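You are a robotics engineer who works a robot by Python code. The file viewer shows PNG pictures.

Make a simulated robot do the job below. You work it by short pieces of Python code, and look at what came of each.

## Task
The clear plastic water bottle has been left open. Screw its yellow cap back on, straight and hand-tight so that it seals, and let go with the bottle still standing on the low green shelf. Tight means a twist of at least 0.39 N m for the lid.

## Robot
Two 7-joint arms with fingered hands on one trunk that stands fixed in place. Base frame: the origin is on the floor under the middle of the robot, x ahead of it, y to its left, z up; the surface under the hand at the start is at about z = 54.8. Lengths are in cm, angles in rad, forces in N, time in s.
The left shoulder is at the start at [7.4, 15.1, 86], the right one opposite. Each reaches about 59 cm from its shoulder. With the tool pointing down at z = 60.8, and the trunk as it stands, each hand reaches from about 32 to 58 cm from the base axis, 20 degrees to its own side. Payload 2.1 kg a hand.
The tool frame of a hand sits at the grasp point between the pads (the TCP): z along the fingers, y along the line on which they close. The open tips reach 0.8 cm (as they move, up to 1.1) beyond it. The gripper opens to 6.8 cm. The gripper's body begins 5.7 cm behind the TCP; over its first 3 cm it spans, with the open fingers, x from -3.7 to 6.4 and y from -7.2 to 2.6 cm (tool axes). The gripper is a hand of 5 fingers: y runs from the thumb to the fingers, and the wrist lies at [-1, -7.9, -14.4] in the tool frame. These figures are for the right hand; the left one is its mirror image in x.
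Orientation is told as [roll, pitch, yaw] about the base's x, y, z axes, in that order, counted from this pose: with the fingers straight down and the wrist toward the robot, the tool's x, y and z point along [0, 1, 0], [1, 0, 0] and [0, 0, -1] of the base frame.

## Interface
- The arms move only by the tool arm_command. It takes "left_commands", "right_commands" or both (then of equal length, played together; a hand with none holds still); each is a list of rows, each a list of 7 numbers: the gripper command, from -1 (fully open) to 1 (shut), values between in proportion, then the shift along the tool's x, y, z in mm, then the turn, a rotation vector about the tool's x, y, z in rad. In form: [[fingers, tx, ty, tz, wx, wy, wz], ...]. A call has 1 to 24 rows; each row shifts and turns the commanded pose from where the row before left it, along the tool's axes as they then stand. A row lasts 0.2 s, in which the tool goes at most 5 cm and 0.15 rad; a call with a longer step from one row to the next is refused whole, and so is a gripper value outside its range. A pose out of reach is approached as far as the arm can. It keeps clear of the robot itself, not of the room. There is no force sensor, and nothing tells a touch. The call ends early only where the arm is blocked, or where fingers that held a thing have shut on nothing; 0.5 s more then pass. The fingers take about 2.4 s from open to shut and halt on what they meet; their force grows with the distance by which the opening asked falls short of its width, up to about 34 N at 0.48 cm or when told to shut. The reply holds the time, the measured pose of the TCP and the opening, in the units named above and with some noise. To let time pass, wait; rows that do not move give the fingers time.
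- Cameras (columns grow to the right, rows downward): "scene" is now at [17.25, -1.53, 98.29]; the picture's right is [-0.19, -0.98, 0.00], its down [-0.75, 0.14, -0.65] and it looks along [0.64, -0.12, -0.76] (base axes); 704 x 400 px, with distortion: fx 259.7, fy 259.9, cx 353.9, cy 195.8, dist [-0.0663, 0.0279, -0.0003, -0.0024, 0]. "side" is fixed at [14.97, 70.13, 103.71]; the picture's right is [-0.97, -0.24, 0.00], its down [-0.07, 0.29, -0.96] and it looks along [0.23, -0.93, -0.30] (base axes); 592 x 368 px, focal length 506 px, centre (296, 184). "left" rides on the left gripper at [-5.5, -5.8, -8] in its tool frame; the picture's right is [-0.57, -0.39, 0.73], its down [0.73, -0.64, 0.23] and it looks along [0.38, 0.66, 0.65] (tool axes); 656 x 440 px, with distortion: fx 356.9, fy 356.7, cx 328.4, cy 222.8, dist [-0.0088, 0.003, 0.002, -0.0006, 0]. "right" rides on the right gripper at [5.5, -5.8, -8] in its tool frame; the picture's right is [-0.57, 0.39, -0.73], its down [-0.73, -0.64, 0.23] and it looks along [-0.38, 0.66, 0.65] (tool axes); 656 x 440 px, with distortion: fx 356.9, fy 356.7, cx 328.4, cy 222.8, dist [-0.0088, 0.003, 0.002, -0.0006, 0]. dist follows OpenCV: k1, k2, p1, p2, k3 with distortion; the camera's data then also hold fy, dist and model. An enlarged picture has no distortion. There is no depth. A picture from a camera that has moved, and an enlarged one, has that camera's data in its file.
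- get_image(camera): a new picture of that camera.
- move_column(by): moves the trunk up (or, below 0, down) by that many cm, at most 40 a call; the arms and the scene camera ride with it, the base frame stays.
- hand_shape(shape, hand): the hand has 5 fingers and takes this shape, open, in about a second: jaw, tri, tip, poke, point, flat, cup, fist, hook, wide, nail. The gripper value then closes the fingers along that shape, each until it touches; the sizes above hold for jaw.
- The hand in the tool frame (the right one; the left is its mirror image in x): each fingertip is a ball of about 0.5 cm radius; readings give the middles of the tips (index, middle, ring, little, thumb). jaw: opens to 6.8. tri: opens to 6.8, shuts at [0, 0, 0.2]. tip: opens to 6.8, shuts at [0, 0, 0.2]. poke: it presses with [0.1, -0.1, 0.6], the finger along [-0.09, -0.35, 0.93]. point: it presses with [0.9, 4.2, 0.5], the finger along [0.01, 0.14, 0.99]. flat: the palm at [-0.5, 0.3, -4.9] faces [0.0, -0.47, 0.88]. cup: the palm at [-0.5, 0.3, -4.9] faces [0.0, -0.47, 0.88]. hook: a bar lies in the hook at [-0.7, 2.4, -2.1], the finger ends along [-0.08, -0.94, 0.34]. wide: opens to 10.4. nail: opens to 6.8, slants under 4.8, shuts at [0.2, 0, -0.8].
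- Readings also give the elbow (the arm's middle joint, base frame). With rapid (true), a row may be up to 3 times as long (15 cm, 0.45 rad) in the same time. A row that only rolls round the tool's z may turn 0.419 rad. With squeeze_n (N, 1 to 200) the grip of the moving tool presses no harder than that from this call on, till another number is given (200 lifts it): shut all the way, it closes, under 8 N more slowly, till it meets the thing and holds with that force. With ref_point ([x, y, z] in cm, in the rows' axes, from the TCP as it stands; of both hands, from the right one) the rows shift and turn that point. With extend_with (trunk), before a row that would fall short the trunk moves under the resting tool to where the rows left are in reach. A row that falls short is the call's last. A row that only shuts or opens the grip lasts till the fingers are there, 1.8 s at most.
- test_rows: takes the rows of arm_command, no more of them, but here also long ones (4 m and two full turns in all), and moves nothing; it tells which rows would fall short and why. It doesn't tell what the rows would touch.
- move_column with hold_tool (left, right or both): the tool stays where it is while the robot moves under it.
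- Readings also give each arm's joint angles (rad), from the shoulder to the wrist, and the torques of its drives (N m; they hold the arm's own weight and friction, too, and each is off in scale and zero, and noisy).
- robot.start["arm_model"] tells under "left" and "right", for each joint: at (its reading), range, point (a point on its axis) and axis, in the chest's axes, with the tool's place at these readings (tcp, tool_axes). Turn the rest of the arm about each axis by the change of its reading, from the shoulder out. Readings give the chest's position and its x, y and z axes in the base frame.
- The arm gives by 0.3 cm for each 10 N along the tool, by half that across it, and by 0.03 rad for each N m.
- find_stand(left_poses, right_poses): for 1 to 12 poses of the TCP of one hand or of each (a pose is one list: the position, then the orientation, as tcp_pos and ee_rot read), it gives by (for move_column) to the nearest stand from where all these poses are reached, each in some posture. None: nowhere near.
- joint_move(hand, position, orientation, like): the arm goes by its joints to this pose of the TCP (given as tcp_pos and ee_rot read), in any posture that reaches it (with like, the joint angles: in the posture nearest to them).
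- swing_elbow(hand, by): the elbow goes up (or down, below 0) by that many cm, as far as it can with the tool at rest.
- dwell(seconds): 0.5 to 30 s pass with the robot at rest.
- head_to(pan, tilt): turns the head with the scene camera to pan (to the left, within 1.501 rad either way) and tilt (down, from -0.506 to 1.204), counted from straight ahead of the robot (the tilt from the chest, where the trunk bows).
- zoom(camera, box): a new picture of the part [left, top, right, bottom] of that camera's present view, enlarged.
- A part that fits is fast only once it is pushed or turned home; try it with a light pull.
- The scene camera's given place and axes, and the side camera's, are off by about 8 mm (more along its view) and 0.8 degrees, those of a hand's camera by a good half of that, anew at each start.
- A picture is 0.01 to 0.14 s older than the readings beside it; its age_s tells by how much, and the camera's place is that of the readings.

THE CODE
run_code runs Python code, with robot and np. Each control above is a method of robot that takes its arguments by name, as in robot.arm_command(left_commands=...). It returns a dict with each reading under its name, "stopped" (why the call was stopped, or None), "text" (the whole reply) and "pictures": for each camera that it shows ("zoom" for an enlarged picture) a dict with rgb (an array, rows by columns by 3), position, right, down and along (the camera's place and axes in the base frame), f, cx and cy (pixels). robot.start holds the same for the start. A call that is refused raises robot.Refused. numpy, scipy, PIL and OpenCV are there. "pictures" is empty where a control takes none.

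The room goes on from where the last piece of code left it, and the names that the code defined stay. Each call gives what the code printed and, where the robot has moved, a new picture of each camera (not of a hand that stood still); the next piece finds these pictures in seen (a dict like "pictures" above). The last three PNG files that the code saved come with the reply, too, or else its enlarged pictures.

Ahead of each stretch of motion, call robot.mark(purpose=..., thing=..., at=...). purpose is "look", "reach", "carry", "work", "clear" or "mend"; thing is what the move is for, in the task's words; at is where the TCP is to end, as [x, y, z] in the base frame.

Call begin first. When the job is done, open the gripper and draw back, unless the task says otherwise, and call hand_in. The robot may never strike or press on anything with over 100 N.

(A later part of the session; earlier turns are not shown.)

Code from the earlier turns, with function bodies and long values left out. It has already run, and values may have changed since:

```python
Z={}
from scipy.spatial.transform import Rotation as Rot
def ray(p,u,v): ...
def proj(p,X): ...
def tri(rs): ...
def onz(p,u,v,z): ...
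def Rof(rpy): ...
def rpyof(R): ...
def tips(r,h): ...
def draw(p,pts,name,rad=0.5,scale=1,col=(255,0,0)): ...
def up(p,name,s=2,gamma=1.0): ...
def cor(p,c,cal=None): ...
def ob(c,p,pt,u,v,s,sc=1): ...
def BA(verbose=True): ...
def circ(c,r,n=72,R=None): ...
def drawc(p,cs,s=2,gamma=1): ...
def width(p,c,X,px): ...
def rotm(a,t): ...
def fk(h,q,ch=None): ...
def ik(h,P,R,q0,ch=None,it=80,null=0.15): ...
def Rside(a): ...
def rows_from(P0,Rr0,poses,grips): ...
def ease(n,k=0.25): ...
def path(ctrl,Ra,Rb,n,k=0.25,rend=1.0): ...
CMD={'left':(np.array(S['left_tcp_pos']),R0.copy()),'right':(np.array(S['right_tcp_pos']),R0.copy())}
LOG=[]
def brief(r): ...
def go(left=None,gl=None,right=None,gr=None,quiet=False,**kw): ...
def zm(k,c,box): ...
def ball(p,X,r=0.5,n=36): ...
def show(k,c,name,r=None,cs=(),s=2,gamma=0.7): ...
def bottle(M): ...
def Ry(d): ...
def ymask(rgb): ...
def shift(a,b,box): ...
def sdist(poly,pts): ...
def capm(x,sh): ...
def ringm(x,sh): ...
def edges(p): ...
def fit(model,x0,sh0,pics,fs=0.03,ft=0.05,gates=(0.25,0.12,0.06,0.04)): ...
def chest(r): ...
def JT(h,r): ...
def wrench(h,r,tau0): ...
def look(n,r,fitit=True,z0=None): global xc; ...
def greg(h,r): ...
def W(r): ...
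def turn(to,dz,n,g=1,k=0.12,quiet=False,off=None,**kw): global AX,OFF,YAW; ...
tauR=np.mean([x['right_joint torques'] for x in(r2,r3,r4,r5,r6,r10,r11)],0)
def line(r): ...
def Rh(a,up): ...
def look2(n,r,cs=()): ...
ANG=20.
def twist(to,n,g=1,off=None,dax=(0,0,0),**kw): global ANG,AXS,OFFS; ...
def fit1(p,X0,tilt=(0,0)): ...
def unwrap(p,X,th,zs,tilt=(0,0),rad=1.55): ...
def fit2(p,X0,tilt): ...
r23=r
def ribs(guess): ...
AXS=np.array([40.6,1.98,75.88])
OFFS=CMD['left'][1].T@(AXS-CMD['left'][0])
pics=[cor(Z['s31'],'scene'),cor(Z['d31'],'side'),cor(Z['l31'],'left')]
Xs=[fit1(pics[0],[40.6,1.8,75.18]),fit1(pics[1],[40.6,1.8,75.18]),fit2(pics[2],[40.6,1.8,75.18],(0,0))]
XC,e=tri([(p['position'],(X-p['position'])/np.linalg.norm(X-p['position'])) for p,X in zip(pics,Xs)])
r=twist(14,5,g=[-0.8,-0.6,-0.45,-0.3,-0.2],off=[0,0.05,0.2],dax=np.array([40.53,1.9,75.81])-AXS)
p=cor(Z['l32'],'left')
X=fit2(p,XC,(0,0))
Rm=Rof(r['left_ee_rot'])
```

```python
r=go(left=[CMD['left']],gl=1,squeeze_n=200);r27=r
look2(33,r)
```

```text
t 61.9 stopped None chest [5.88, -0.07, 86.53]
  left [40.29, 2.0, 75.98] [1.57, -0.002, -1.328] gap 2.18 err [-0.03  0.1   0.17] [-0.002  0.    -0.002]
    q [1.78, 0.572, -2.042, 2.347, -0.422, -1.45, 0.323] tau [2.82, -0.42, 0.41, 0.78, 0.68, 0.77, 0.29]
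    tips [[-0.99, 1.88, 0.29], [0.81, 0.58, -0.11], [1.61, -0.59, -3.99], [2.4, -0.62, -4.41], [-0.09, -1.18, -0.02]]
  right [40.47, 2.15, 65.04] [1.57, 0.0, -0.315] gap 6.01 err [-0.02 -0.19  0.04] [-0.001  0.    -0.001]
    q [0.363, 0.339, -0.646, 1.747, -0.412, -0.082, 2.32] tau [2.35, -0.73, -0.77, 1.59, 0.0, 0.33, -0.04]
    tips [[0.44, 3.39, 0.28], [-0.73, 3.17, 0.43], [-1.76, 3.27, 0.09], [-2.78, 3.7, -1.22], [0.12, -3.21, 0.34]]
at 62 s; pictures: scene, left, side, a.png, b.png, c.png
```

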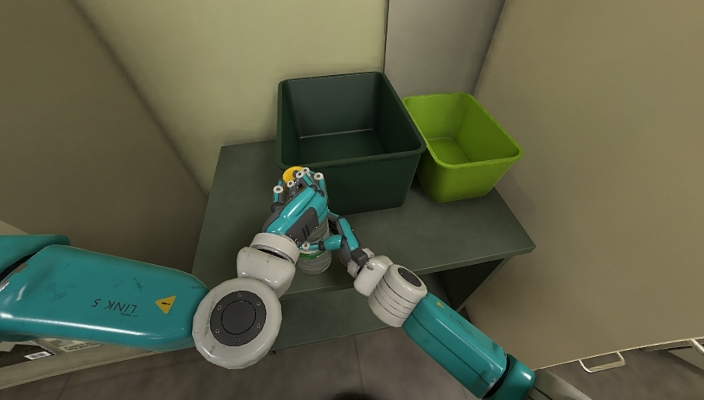

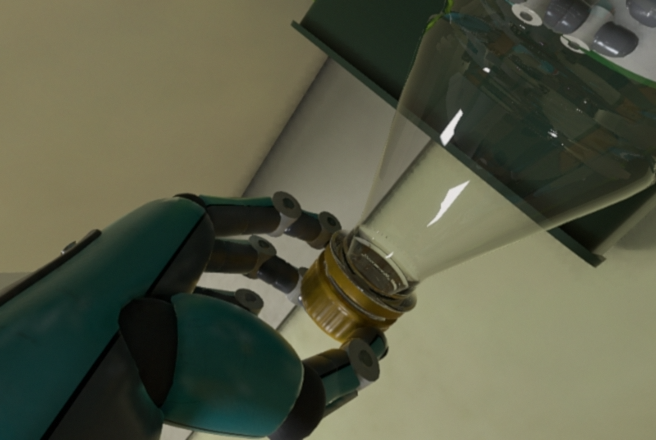

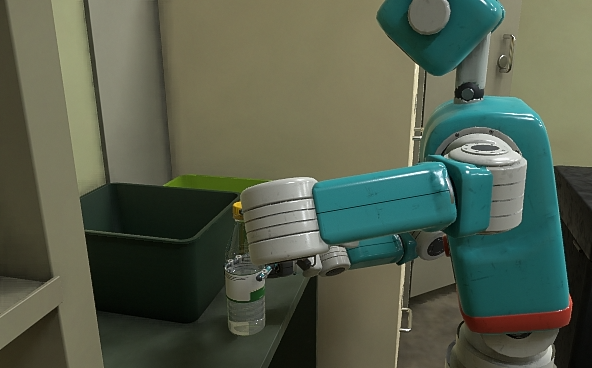

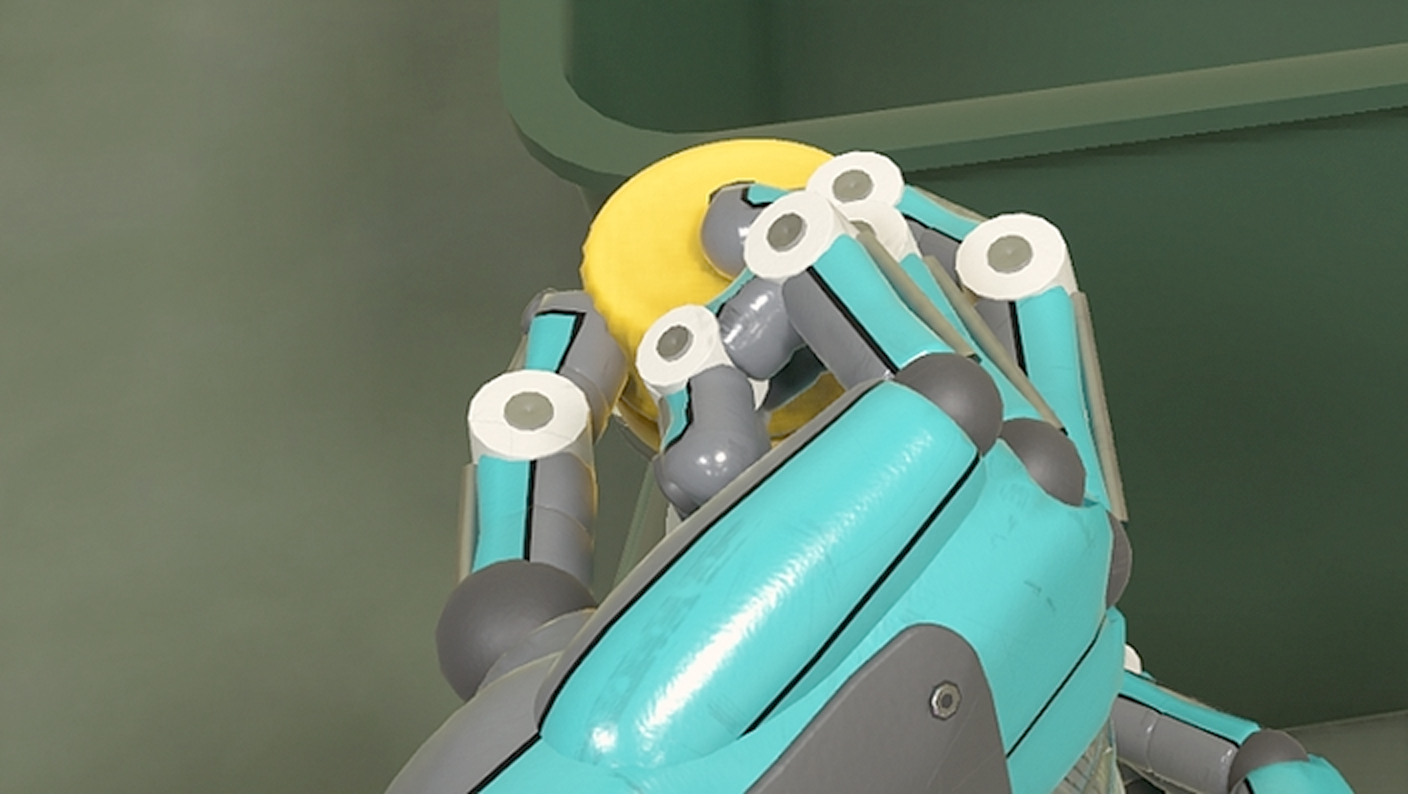

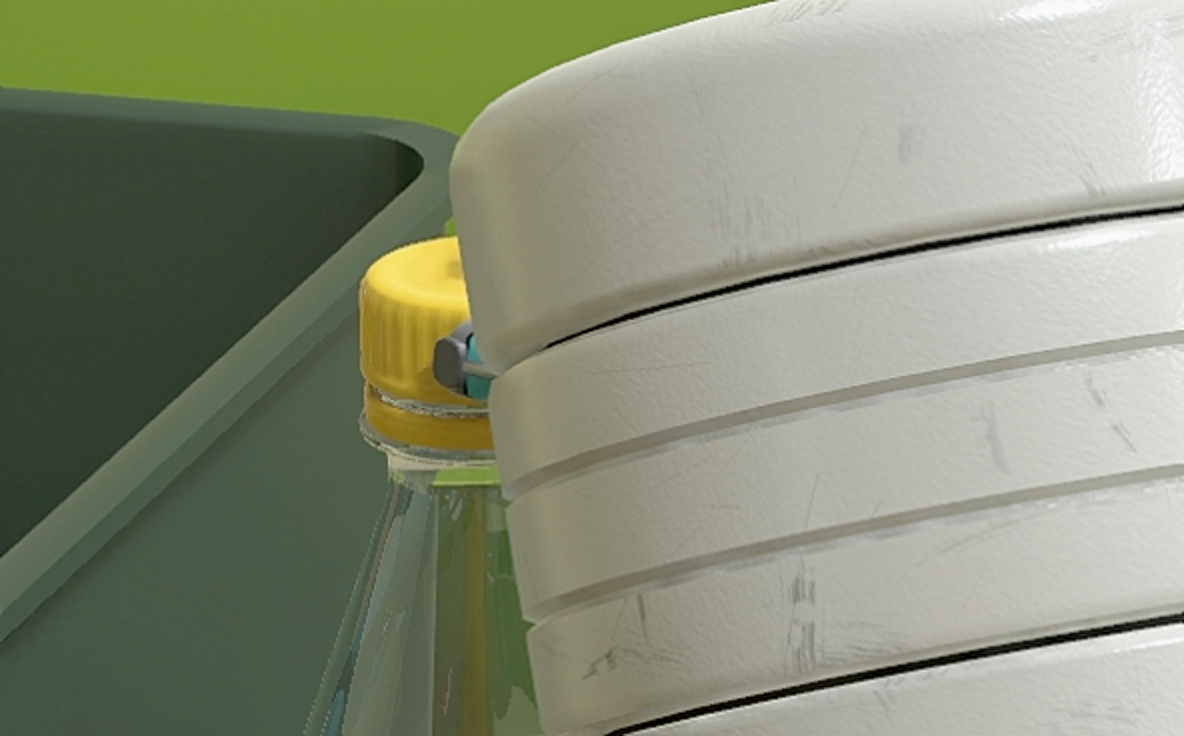

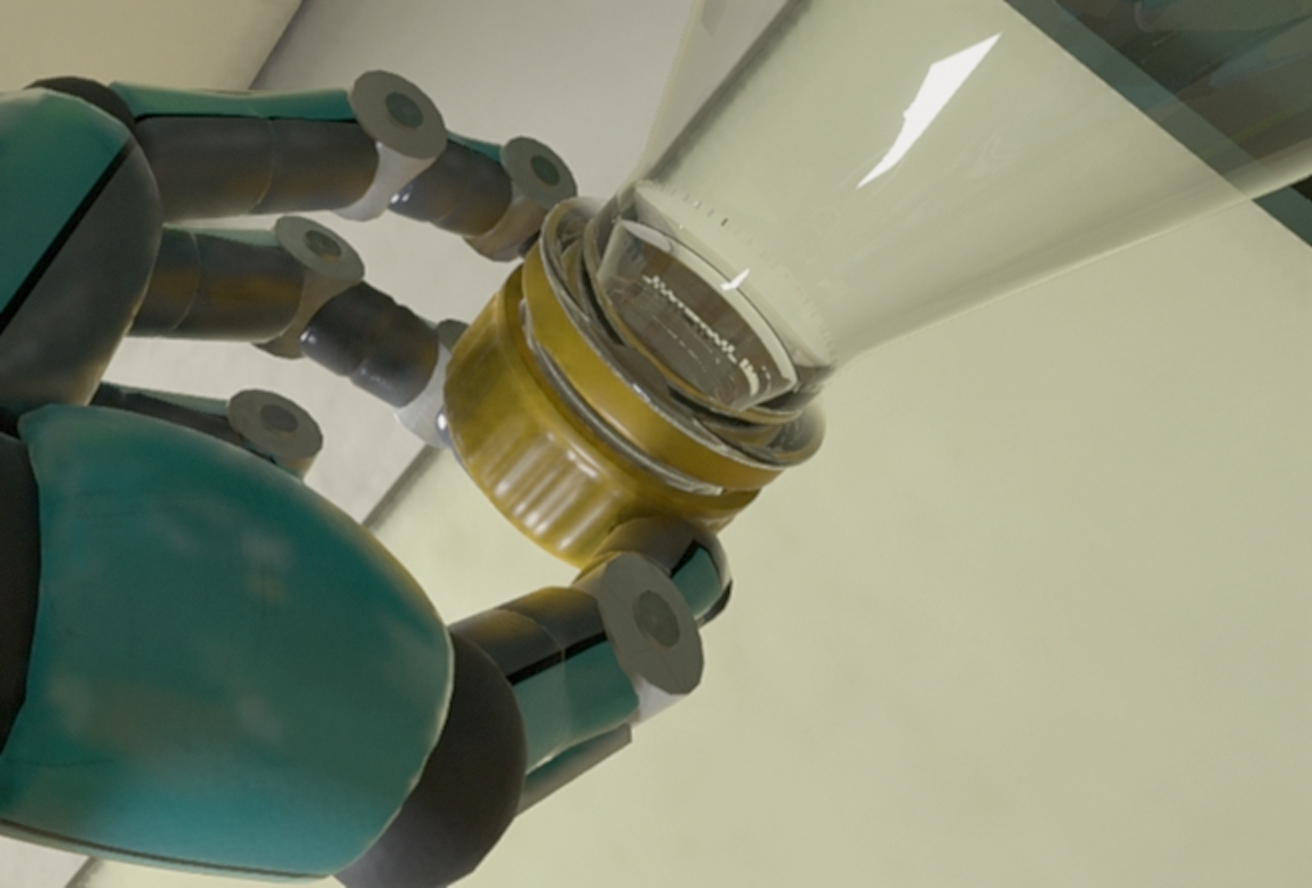

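```python
def Rt(a,b):
    a=np.radians(a);b=np.radians(b);z=np.array([np.sin(b)*np.cos(a),np.sin(b)*np.sin(a),-np.cos(b)]);y=np.array([np.sin(a),-np.cos(a),0]);return np.stack([np.cross(y,z),y,z],1)
BET=90.
def twist(to,n,g=1,off=None,dax=(0,0,0),bet=None,test=False,**kw):
    global ANG,OFFS,AXS,BET
    ps=[];o1=OFFS if off is None else np.array(off);dax=np.array(dax,float);bet=BET if bet is None else bet
    for t in ease(n,0.12):
        R=Rt(ANG+(to-ANG)*t,BET+(bet-BET)*t);ps.append((AXS+dax*t-R@(OFFS+(o1-OFFS)*t),R))
    if test:
        ps+=[(ps[-1][0],Rt(to-d,bet)) for d in(15,30,45)]
        return robot.test_rows(left_commands=rows_from(*CMD['left'],ps,g))['text']
    r=go(left=ps,gl=g,**kw);ANG=to;OFFS=o1;AXS=AXS+dax;BET=bet
    print('L',W(r).round(2),'R',wrench('right',r,tauR).round(2));return r
t=twist(14,7,g=-0.4,off=[0,0.05,0.25],dax=[0,-0.05,-0.03],bet=42,test=True);print(t)
if t.startswith('every row'):
    robot.mark(purpose='mend',thing='yellow cap',at=[40.35,1.85,75.95])
    r=go(left=[CMD['left']],gl=-0.55,quiet=True);print(r['left_fingertips'])
    r=twist(14,7,g=[-0.55]*4+[-0.45,-0.35,-0.25],off=[0,0.05,0.25],dax=[0,-0.05,-0.03],bet=42);r28=r
    look2(34,r)
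    p=cor(Z['l34'],'left');X=fit2(p,XC,(0,0));Rm=Rof(r['left_ee_rot']);print(X,Rm.T@(X+[0,0,0.63]-r['left_tcp_pos']),Rm.T@(XC+[0,0,0.63]-r['left_tcp_pos']));print(tips(r,'left'))
```

```text
every row is in reach
left fingertips at the last pose, as now bent (base frame): [[38.9, 0.4, 75.0], [40.5, 1.0, 76.5], [39.3, 3.0, 79.9], [39.7, 2.9, 80.8], [40.9, 2.8, 75.8]]
[[-0.56, 3.1, 0.24], [0.63, 3.19, 0.38], [1.6, -0.54, -3.72], [2.36, -0.6, -4.11], [-0.02, -3.13, 0.13]]
t 65.8 stopped None chest [5.86, -0.02, 86.44]
  left [40.37, 1.86, 75.91] [0.732, -0.001, -1.33] gap 4.35 err [ 0.01  0.   -0.06] [-0.001  0.001 -0.004]
    q [2.049, 0.693, -1.756, 2.213, 0.813, -0.949, 0.265] tau [4.21, -0.69, 2.36, -0.31, -0.42, 0.02, 0.04]
    tips [[-0.51, 2.46, 0.34], [0.62, 2.61, 0.17], [1.6, -0.54, -3.72], [2.36, -0.6, -4.11], [0.05, -2.65, 0.17]]
  right [40.52, 2.42, 65.12] [1.569, 0.002, -0.312] gap 5.92 err [0.03 0.08 0.12] [-0.001  0.002  0.002]
    q [0.363, 0.339, -0.651, 1.756, -0.412, -0.091, 2.32] tau [2.44, 0.5, 1.17, 1.69, 0.01, 0.07, -0.01]
    tips [[0.47, 3.33, 0.33], [-0.65, 3.14, 0.33], [-1.74, 3.38, 0.16], [-2.78, 3.7, -1.22], [0.02, -3.23, 0.38]]
L [ 1.14 -1.44 -0.57  0.15 -0.17  0.14] R [-0.06  0.11 -0.4   0.01 -0.01 -0.11]
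[40.513  1.915 75.229] [ 0.078 -0.02   0.14 ] [ 0.028 -0.03   0.18 ]
[[40.809 -0.566 75.319]
 [41.551 -0.537 76.201]
 [38.982  2.079 79.746]
 [39.263  2.211 80.544]
 [39.885  4.469 75.814]]
at 66 s; pictures: scene, left, side, a.png, b.png, c.png
```

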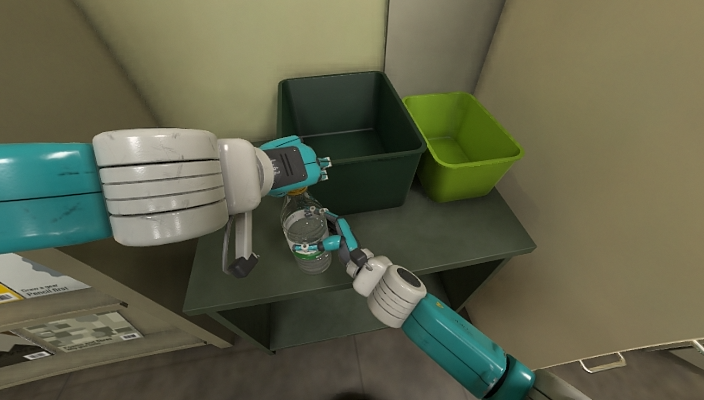

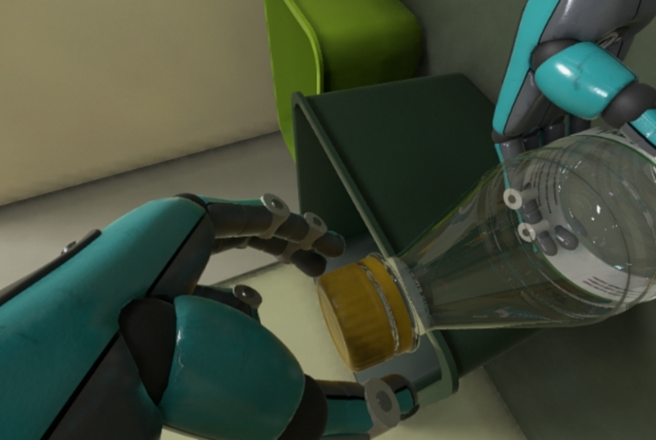

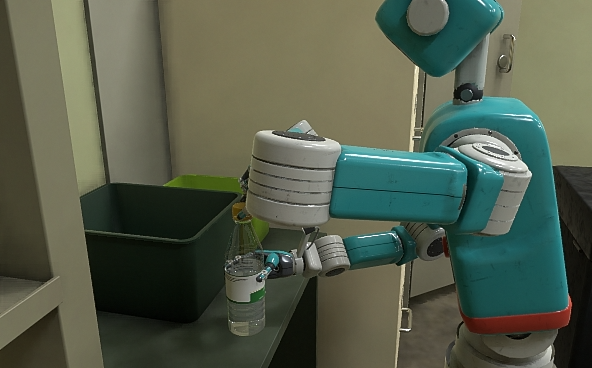

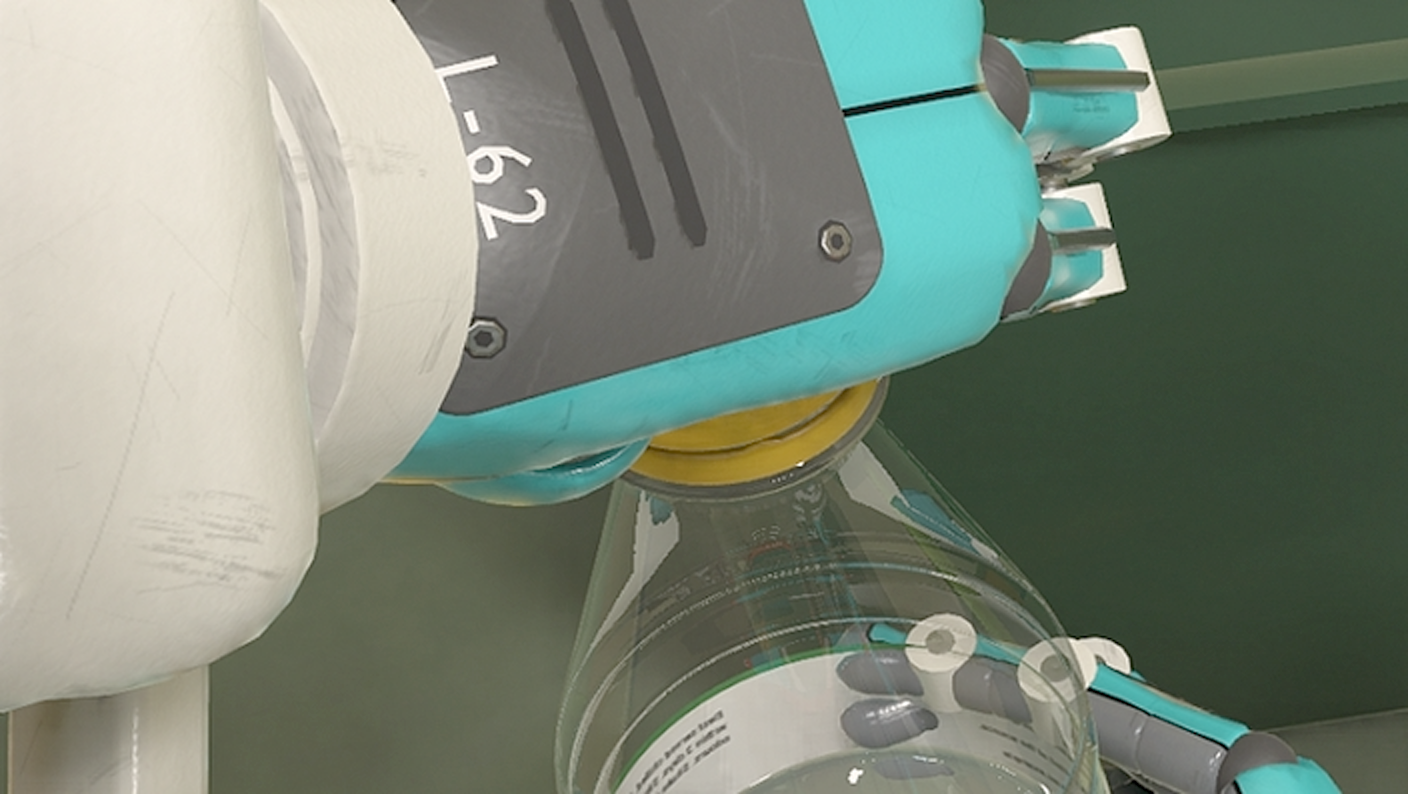

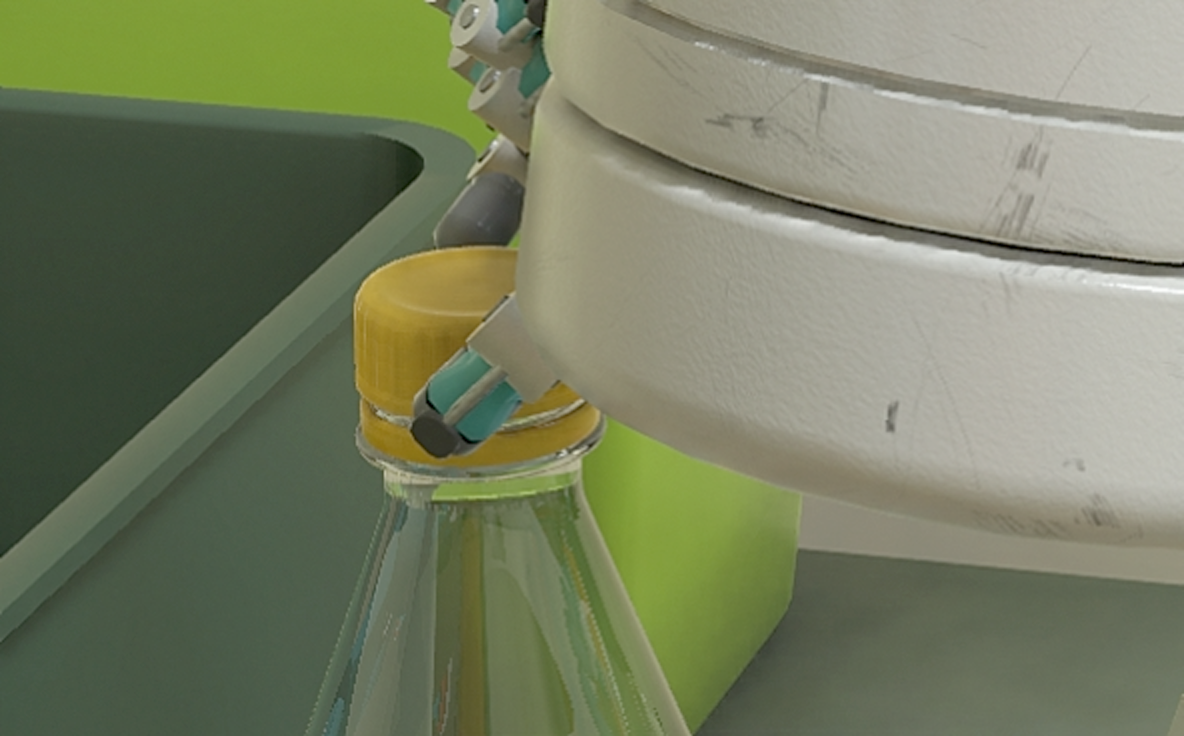

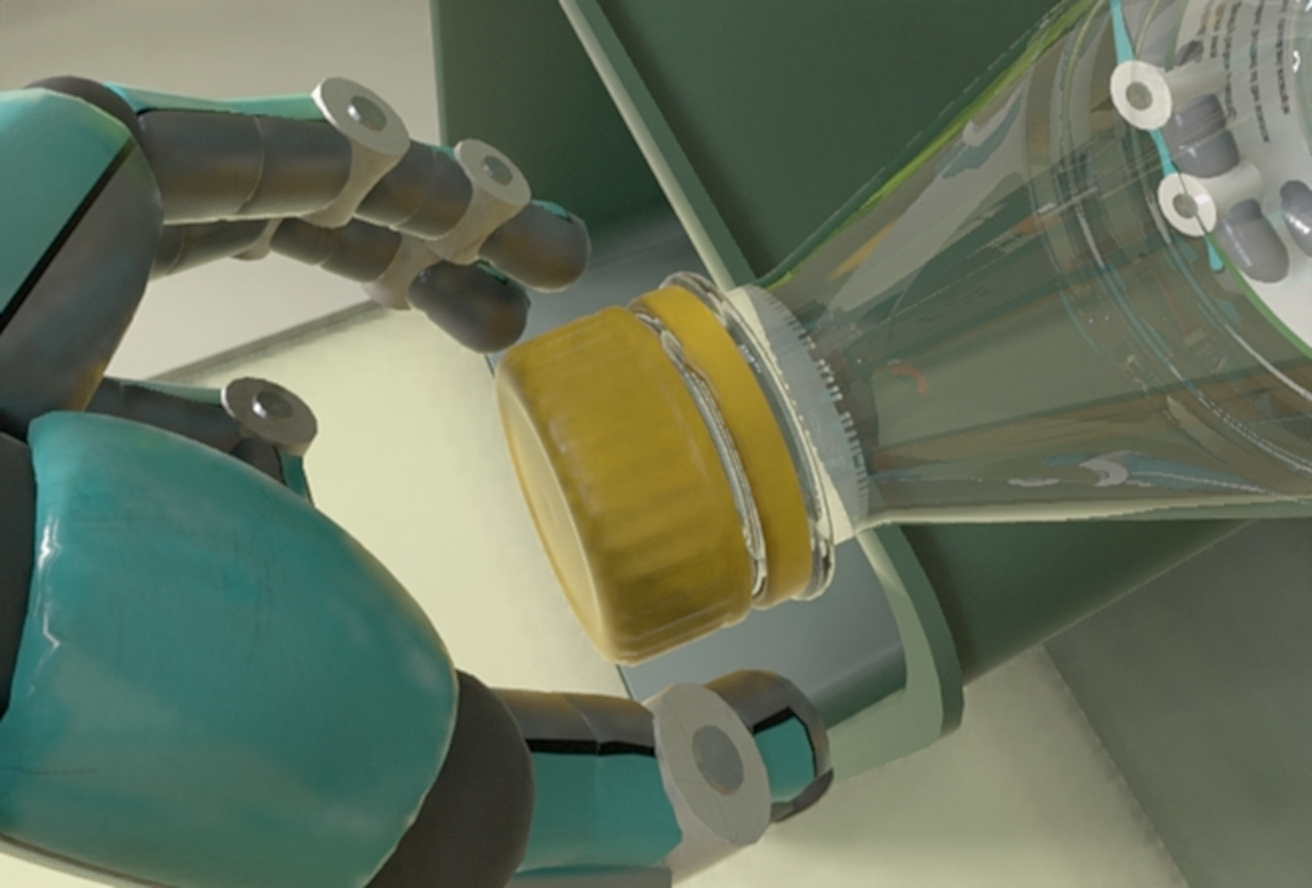

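```python
tt=tips(r28,'left');hs=[]
for i,(u,v) in zip((0,1,4),((545,246),(484,307),(752,745))):
    o,d=ray(p,u/2,v/2);Q=o+d*((tt[i]-o)@d);hs.append(Q[2]-X[2]);print(i,Q,Q[2]-X[2])
Z['rb3']=robot.get_image(camera='right')['pictures']['right']
dz=0.58-(hs[0]+hs[1])/2;print('dz',dz)
if abs(dz)>0.06: r=twist(14,1,g=-0.15,dax=[0,0,dz],quiet=True)
r=go(left=[CMD['left']],gl=1);r29=r;print(tips(r,'left'))
look2(35,r)
```

```text
0 [40.715 -0.813 75.428] 0.1990974018223568
1 [41.472 -0.713 76.202] 0.9733864266528798
4 [39.896  4.509 75.863] 0.6343267414773379
dz -0.006241914237618329
t 68.2 stopped None chest [5.89, -0.02, 86.44]
  left [40.42, 1.88, 75.93] [0.729, 0.0, -1.328] gap 1.88 err [ 0.06  0.02 -0.04] [-0.001  0.004 -0.002]
    q [2.051, 0.693, -1.756, 2.21, 0.819, -0.949, 0.262] tau [5.39, 0.72, 3.56, -0.64, -0.99, 0.09, -0.12]
    tips [[-0.56, 1.24, 0.25], [0.58, 1.42, 0.14], [1.53, -0.43, -4.18], [2.44, -0.53, -4.6], [0.05, -2.04, 0.17]]
  right [40.54, 2.45, 65.15] [1.569, 0.001, -0.314] gap 5.93 err [0.05 0.11 0.15] [-0.001  0.002  0.   ]
    q [0.363, 0.337, -0.651, 1.758, -0.414, -0.093, 2.318] tau [1.91, 1.79, 1.18, 1.19, 0.13, -0.27, 0.03]
    tips [[0.47, 3.33, 0.33], [-0.78, 3.19, 0.22], [-1.74, 3.38, 0.16], [-2.78, 3.7, -1.22], [0.02, -3.23, 0.38]]
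[[40.474  0.616 75.371]
 [41.272  0.628 76.212]
 [38.722  1.902 80.067]
 [39.085  2.095 80.986]
 [40.076  3.896 75.837]]
at 68 s; pictures: scene, left, side, a.png, b.png, c.png
```

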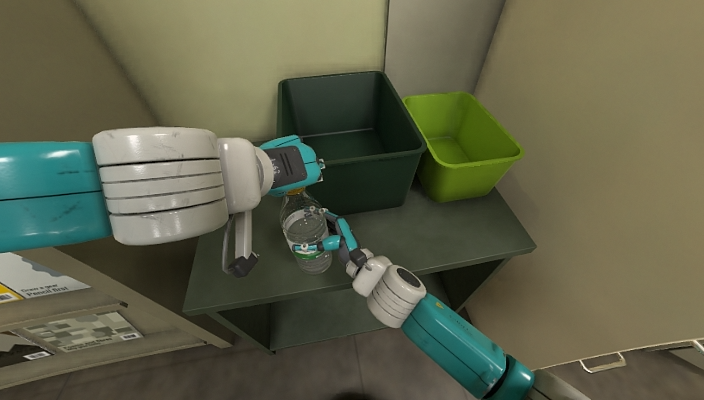

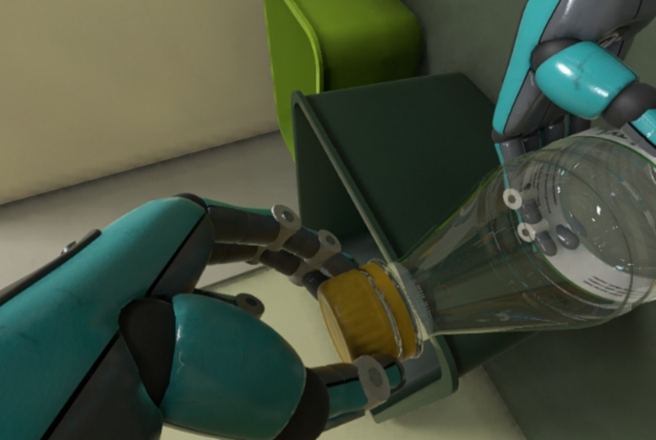

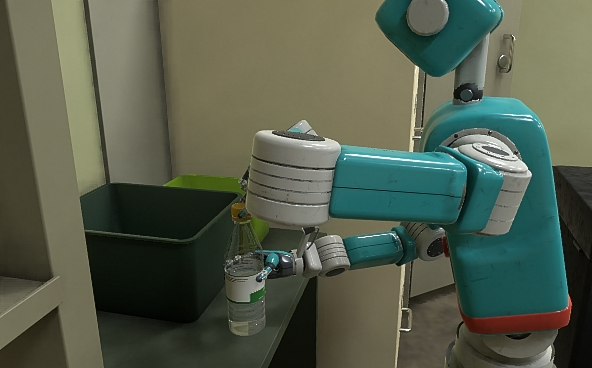

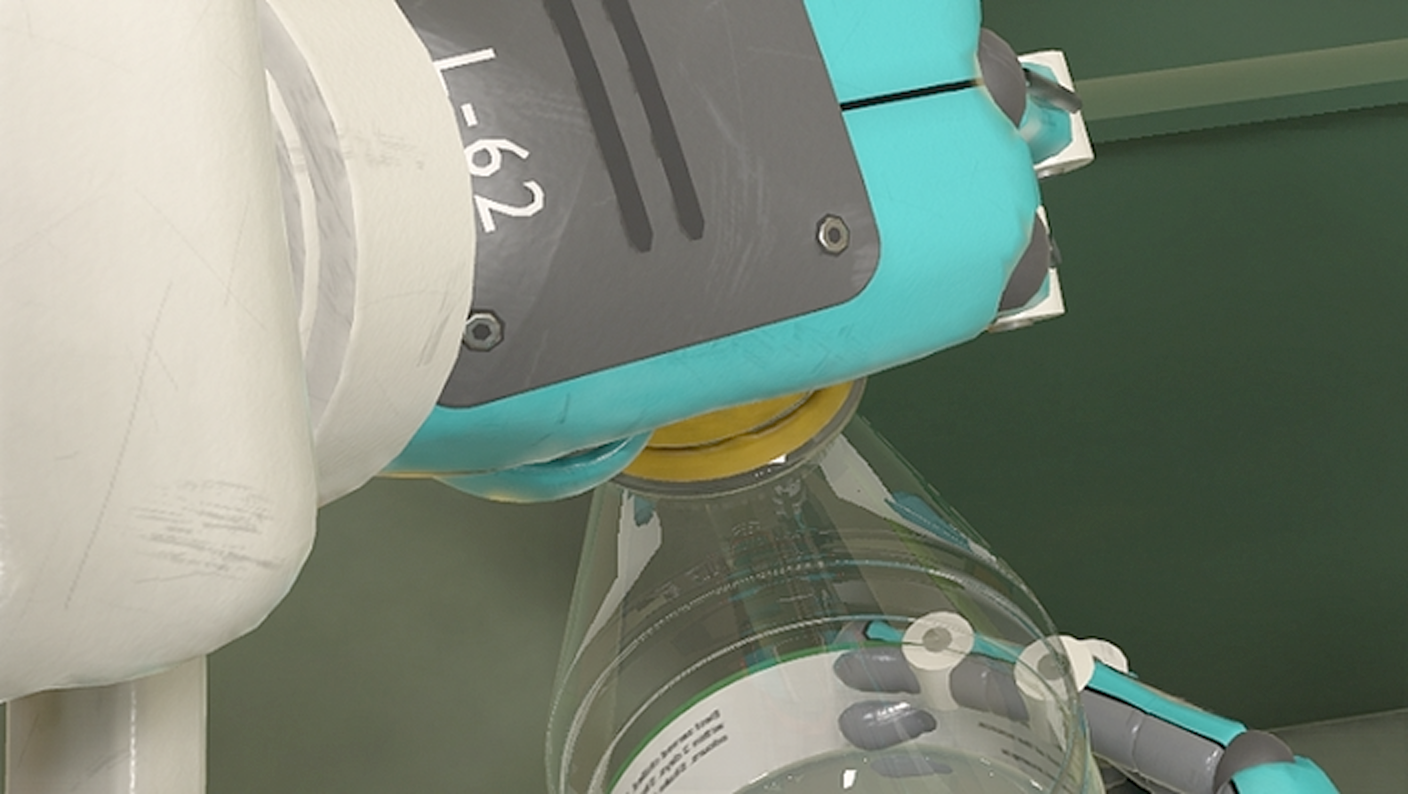

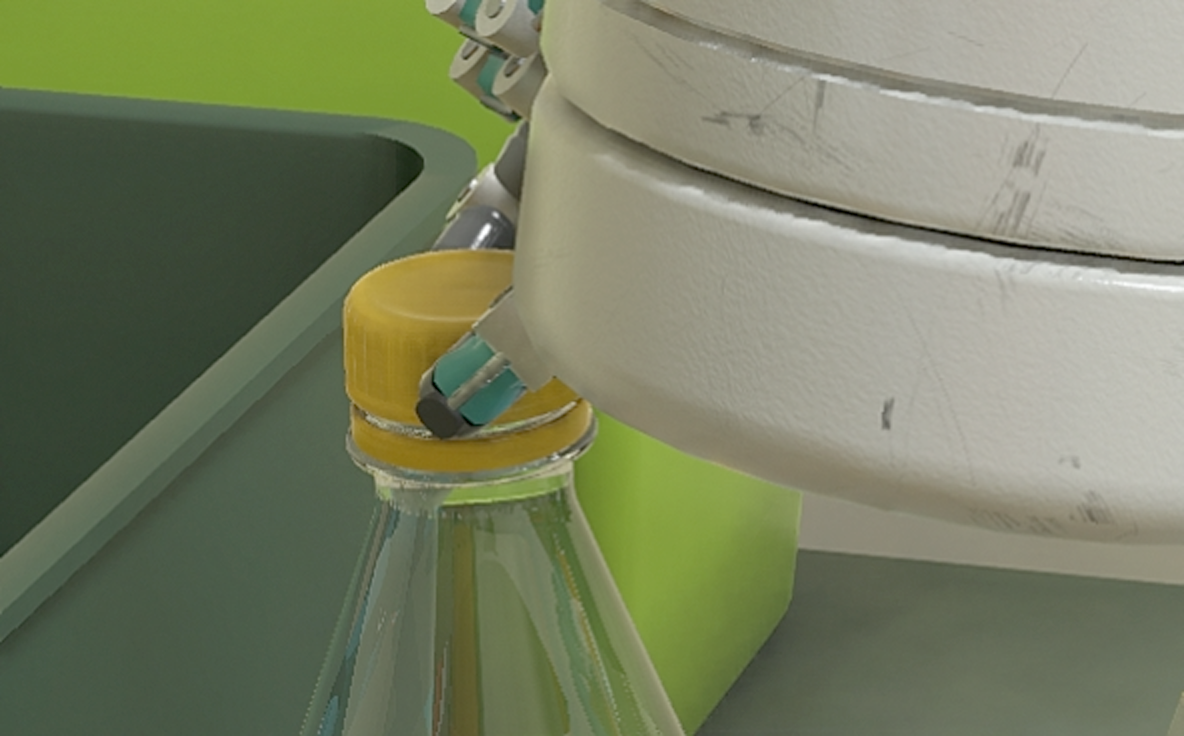

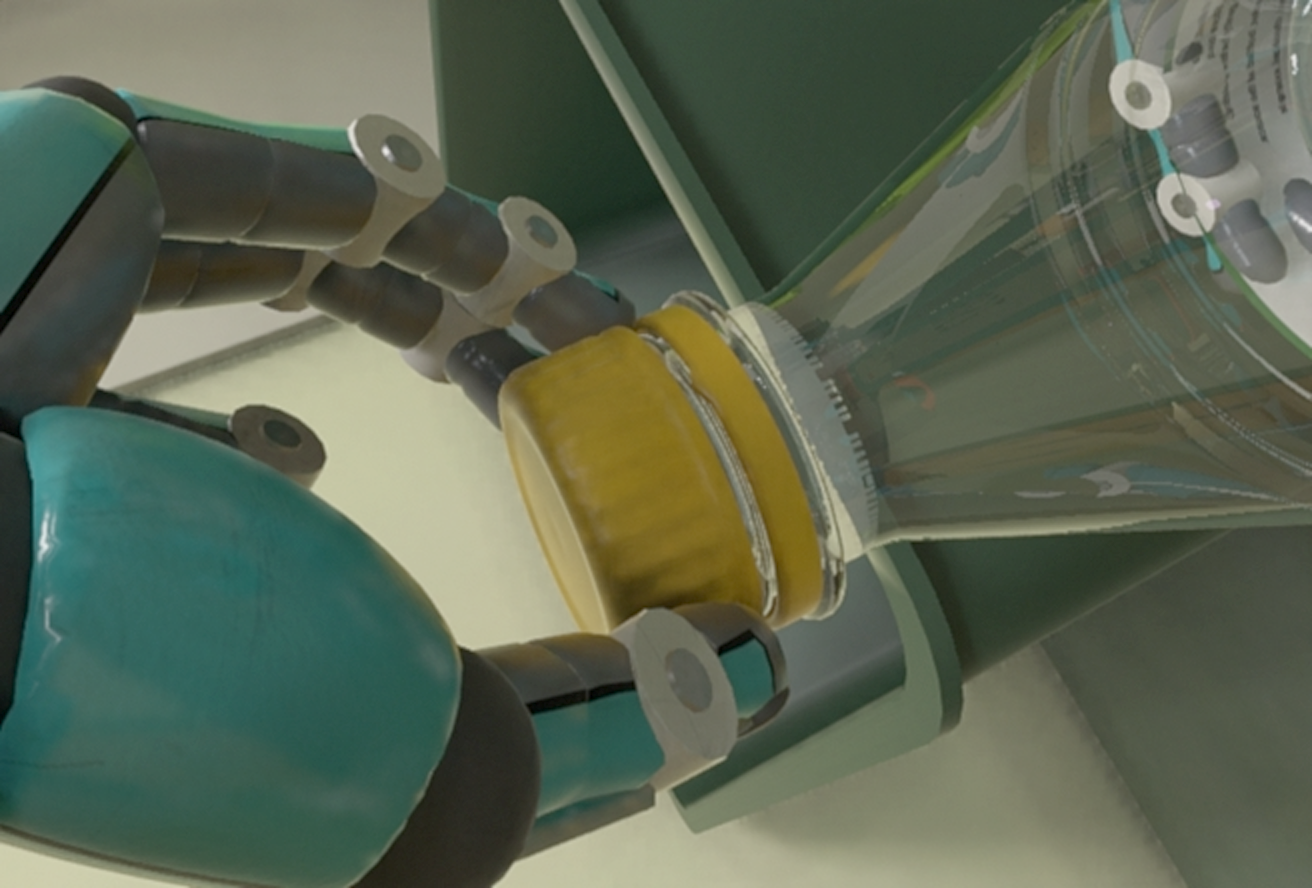

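```python
robot.mark(purpose='work',thing='yellow cap',at=[40.55,1.85,75.95])
OFFS=np.array([0,0.6,0.2]);AXS=CMD['left'][0]+CMD['left'][1]@OFFS
r=twist(-3,3);r30=r;print(tips(r,'left'))
Z['r30_']=robot.get_image(camera='right')['pictures']['right']
look2(36,r)
```

```text
t 69.9 stopped None chest [5.96, 0.0, 86.37]
  left [40.51, 1.74, 75.88] [0.728, 0.004, -1.612] gap 2.07 err [-0.02 -0.17 -0.09] [0.004 0.005 0.011]
    q [2.133, 0.773, -1.862, 2.135, 1.1, -0.607, -0.18] tau [4.43, -1.13, 3.16, 0.12, -0.46, 0.57, -0.07]
    tips [[-0.48, 1.46, 0.34], [0.6, 1.32, 0.32], [1.67, -0.29, -4.29], [2.35, -0.48, -4.79], [-0.54, -1.9, 0.08]]
  right [40.52, 2.37, 65.13] [1.568, -0.001, -0.321] gap 5.93 err [0.03 0.03 0.13] [-0.003 -0.    -0.007]
    q [0.358, 0.335, -0.646, 1.763, -0.415, -0.099, 2.316] tau [1.84, 0.4, 1.09, 1.43, 0.02, 0.18, 0.0]
    tips [[0.47, 3.33, 0.33], [-0.78, 3.19, 0.22], [-1.74, 3.38, 0.16], [-2.78, 3.7, -1.22], [0.02, -3.23, 0.38]]
L [ 0.93 -3.51  0.55  0.13 -0.24  0.01] R [-0.8  -1.01 -1.23  0.06 -0.03  0.16]
[[40.318  0.289 75.301]
 [41.116  0.393 76.035]
 [38.915  2.079 80.195]
 [39.097  2.258 81.021]
 [40.239  3.654 75.469]]
at 70 s; pictures: scene, left, side, a.png, b.png, c.png
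```

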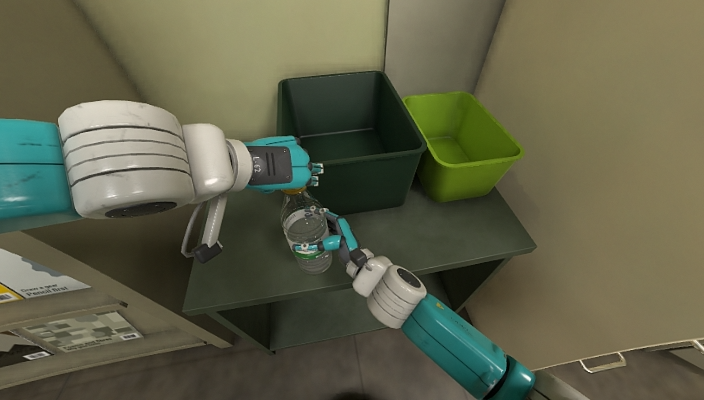

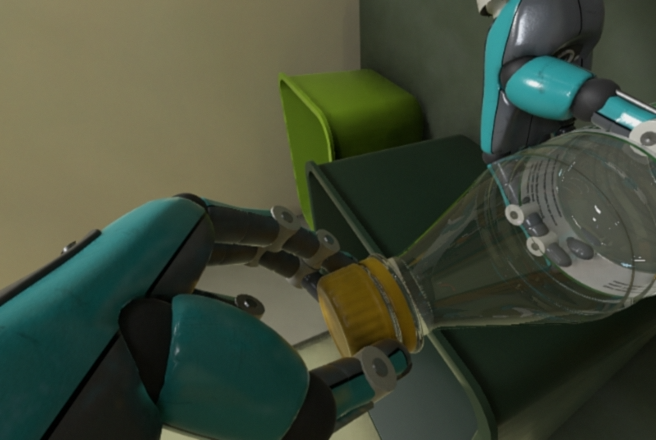

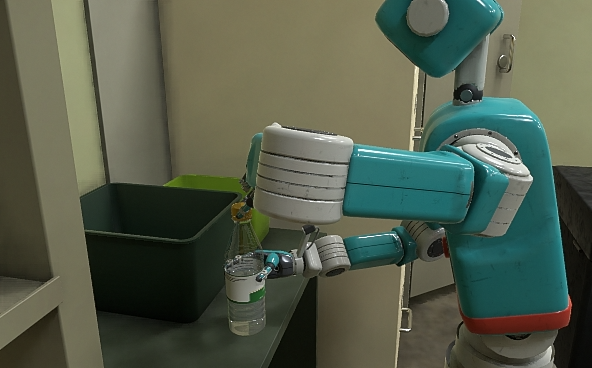

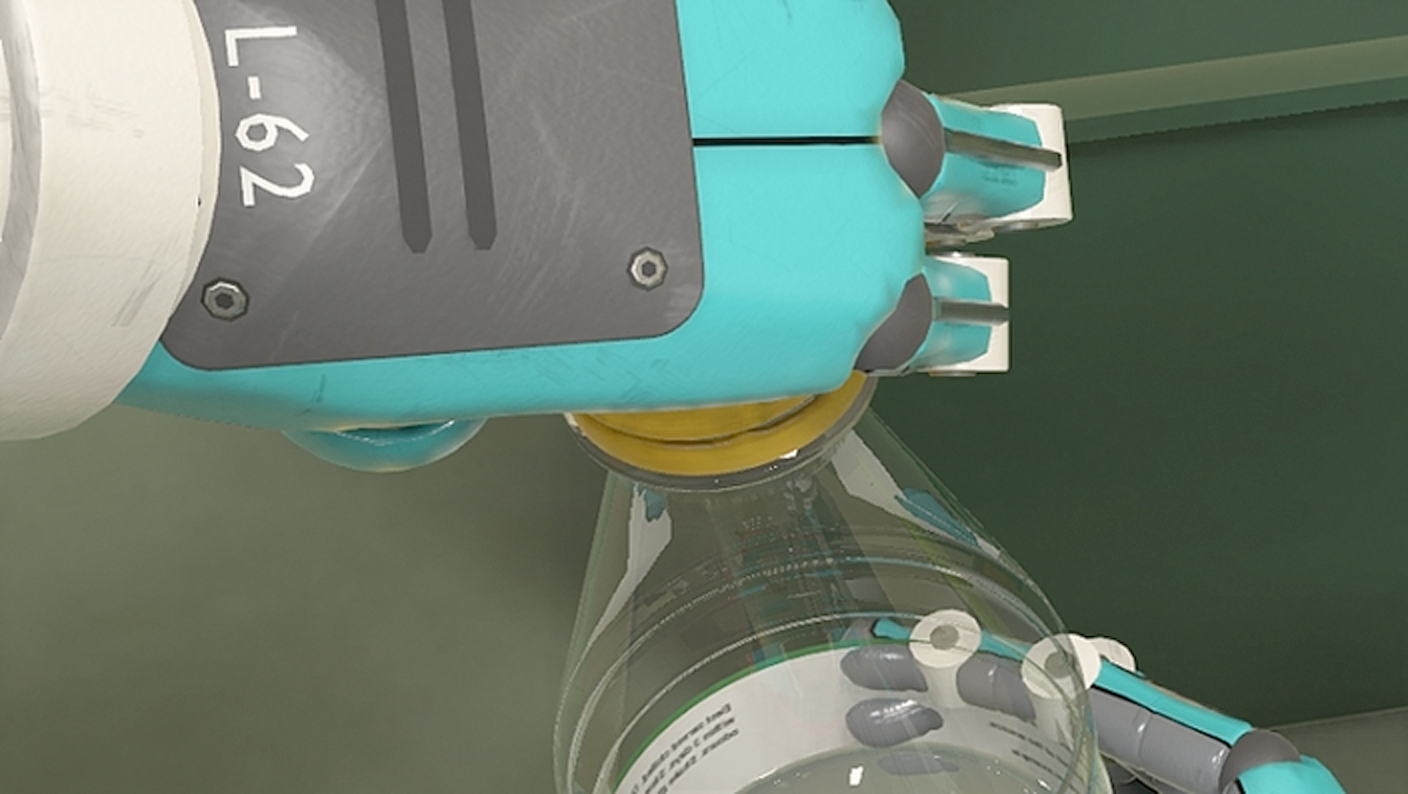

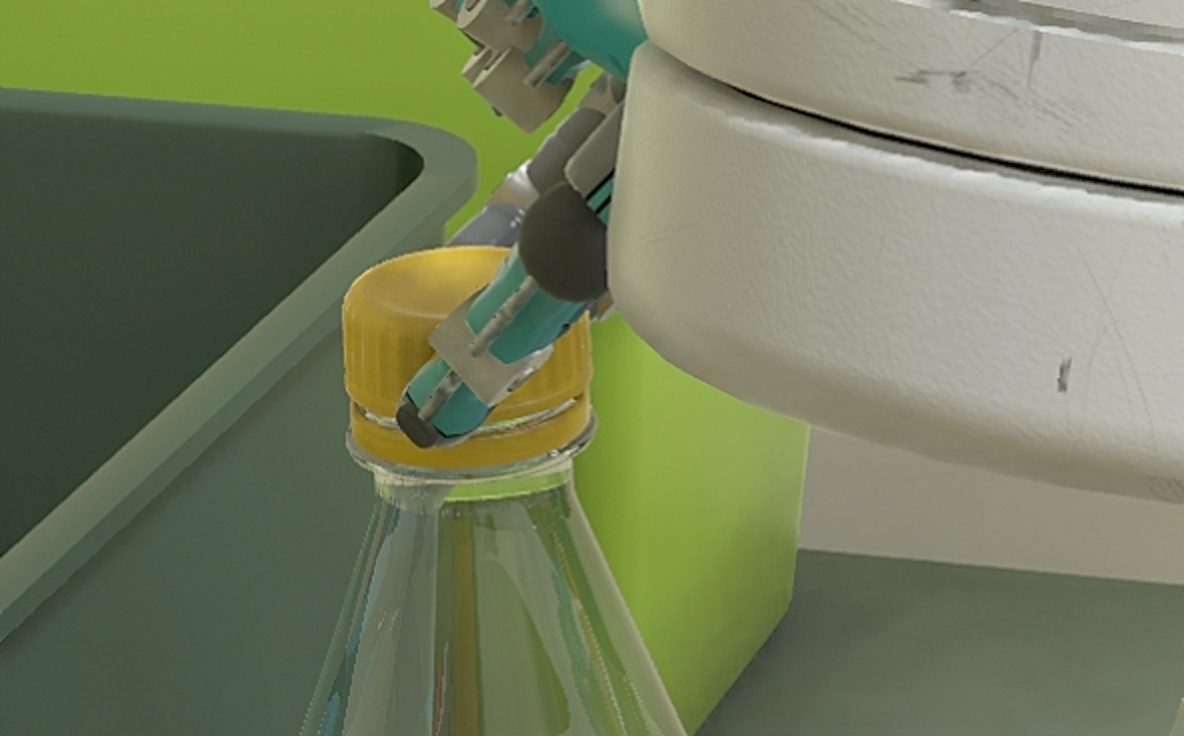

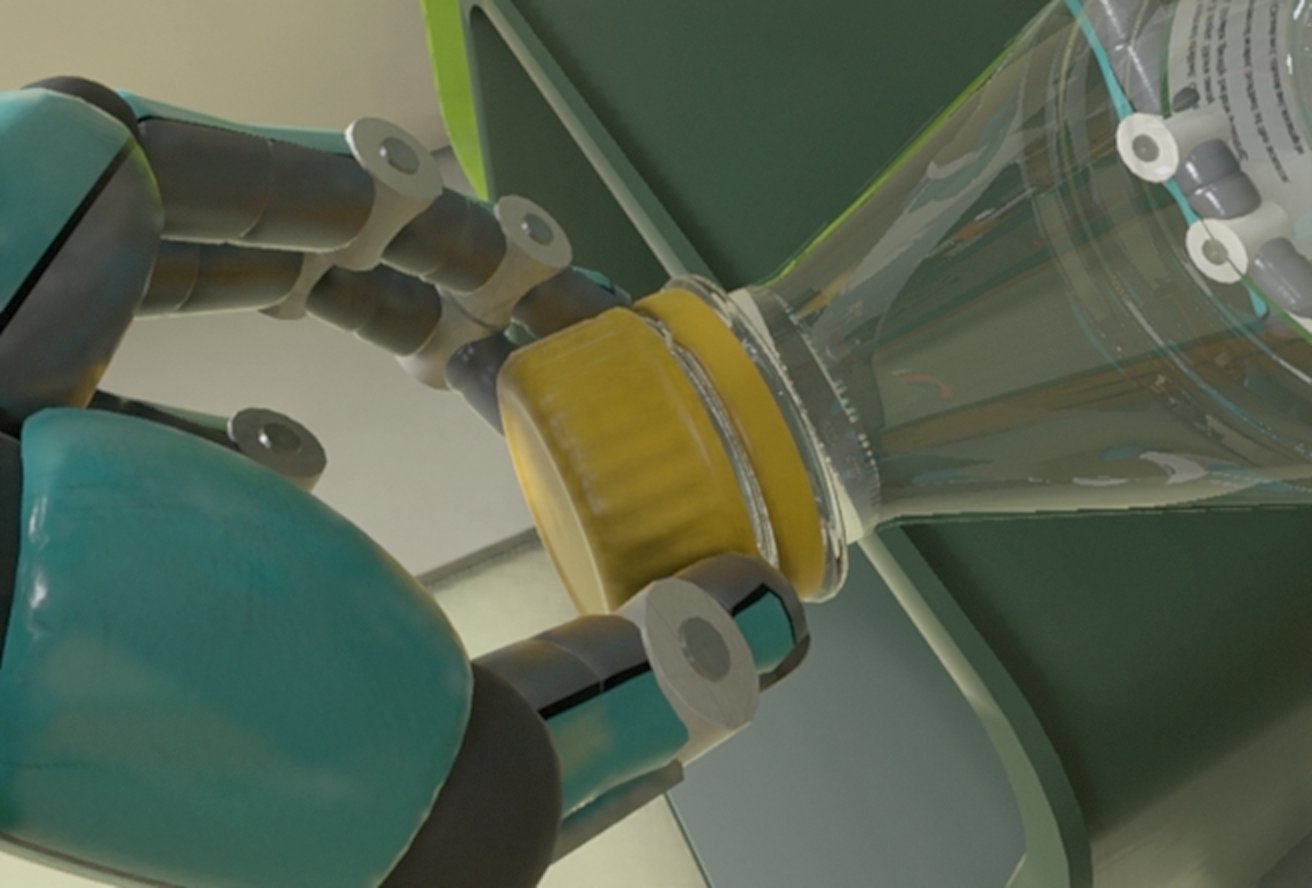

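```python
def turn2(yaw,roll,n,piv,shift=(0,0,0),g=1):
    global ANG
    P,R=CMD['left'];piv=np.array(piv,float);Q=P+R@piv;f=np.array([np.cos(np.radians(ANG)),np.sin(np.radians(ANG)),0]);ps=[]
    for t in ease(n,0.12):
        R1=Rot.from_rotvec([0,0,np.radians(yaw*t)]).as_matrix()@Rot.from_rotvec(f*np.radians(roll*t)).as_matrix()@R
        ps.append((Q+np.array(shift)*t-R1@piv,R1))
    print('thumb aim',P+R@[0,-2,0.2],ps[-1][0]+ps[-1][1]@[0,-2,0.2])
    r=go(left=ps,gl=g);ANG+=yaw
    print('L',W(r).round(2),'R',wrench('right',r,tauR).round(2));print(tips(r,'left'));return r
r=turn2(-12,6,2,[0,1.3,0.3],shift=[0.12,0,0.08]);r31=r
Z['r31_']=robot.get_image(camera='right')['pictures']['right']
look2(37,r)
```

```text
thumb aim [40.767  3.905 75.817] [41.564  3.786 76.242]
t 70.7 stopped None chest [5.81, -0.02, 86.54]
  left [40.96, 1.82, 76.15] [0.729, 0.112, -1.826] gap 2.01 err [ 0.04 -0.06 -0.03] [0.008 0.002 0.007]
    q [2.234, 0.733, -1.965, 2.019, 1.555, -0.513, -0.754] tau [5.11, -0.85, 2.8, -0.78, -0.6, 0.74, -0.26]
    tips [[-0.48, 1.46, 0.34], [0.78, 1.26, 0.14], [1.67, -0.29, -4.29], [2.35, -0.48, -4.79], [-0.95, -1.83, -0.04]]
  right [40.74, 2.45, 65.09] [1.568, 0.003, -0.325] gap 5.96 err [0.25 0.11 0.09] [-0.002  0.004 -0.011]
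    q [0.358, 0.33, -0.644, 1.758, -0.417, -0.099, 2.314] tau [1.39, 0.09, 0.4, 1.53, -0.02, 0.48, -0.05]
    tips [[0.4, 3.47, 0.27], [-0.72, 3.26, 0.41], [-1.74, 3.38, 0.16], [-2.78, 3.7, -1.22], [0.13, -3.14, 0.29]]
L [ 4.58 -3.59 -0.55  0.05 -0.19 -0.25] R [-2.18 -0.4  -1.6   0.05 -0.08  0.39]
[[40.483  0.511 75.417]
 [41.285  0.393 76.422]
 [39.351  2.039 80.467]
 [39.544  2.089 81.309]
 [40.725  3.83  75.755]]
at 71 s; pictures: scene, left, side, a.png, b.png, c.png
```

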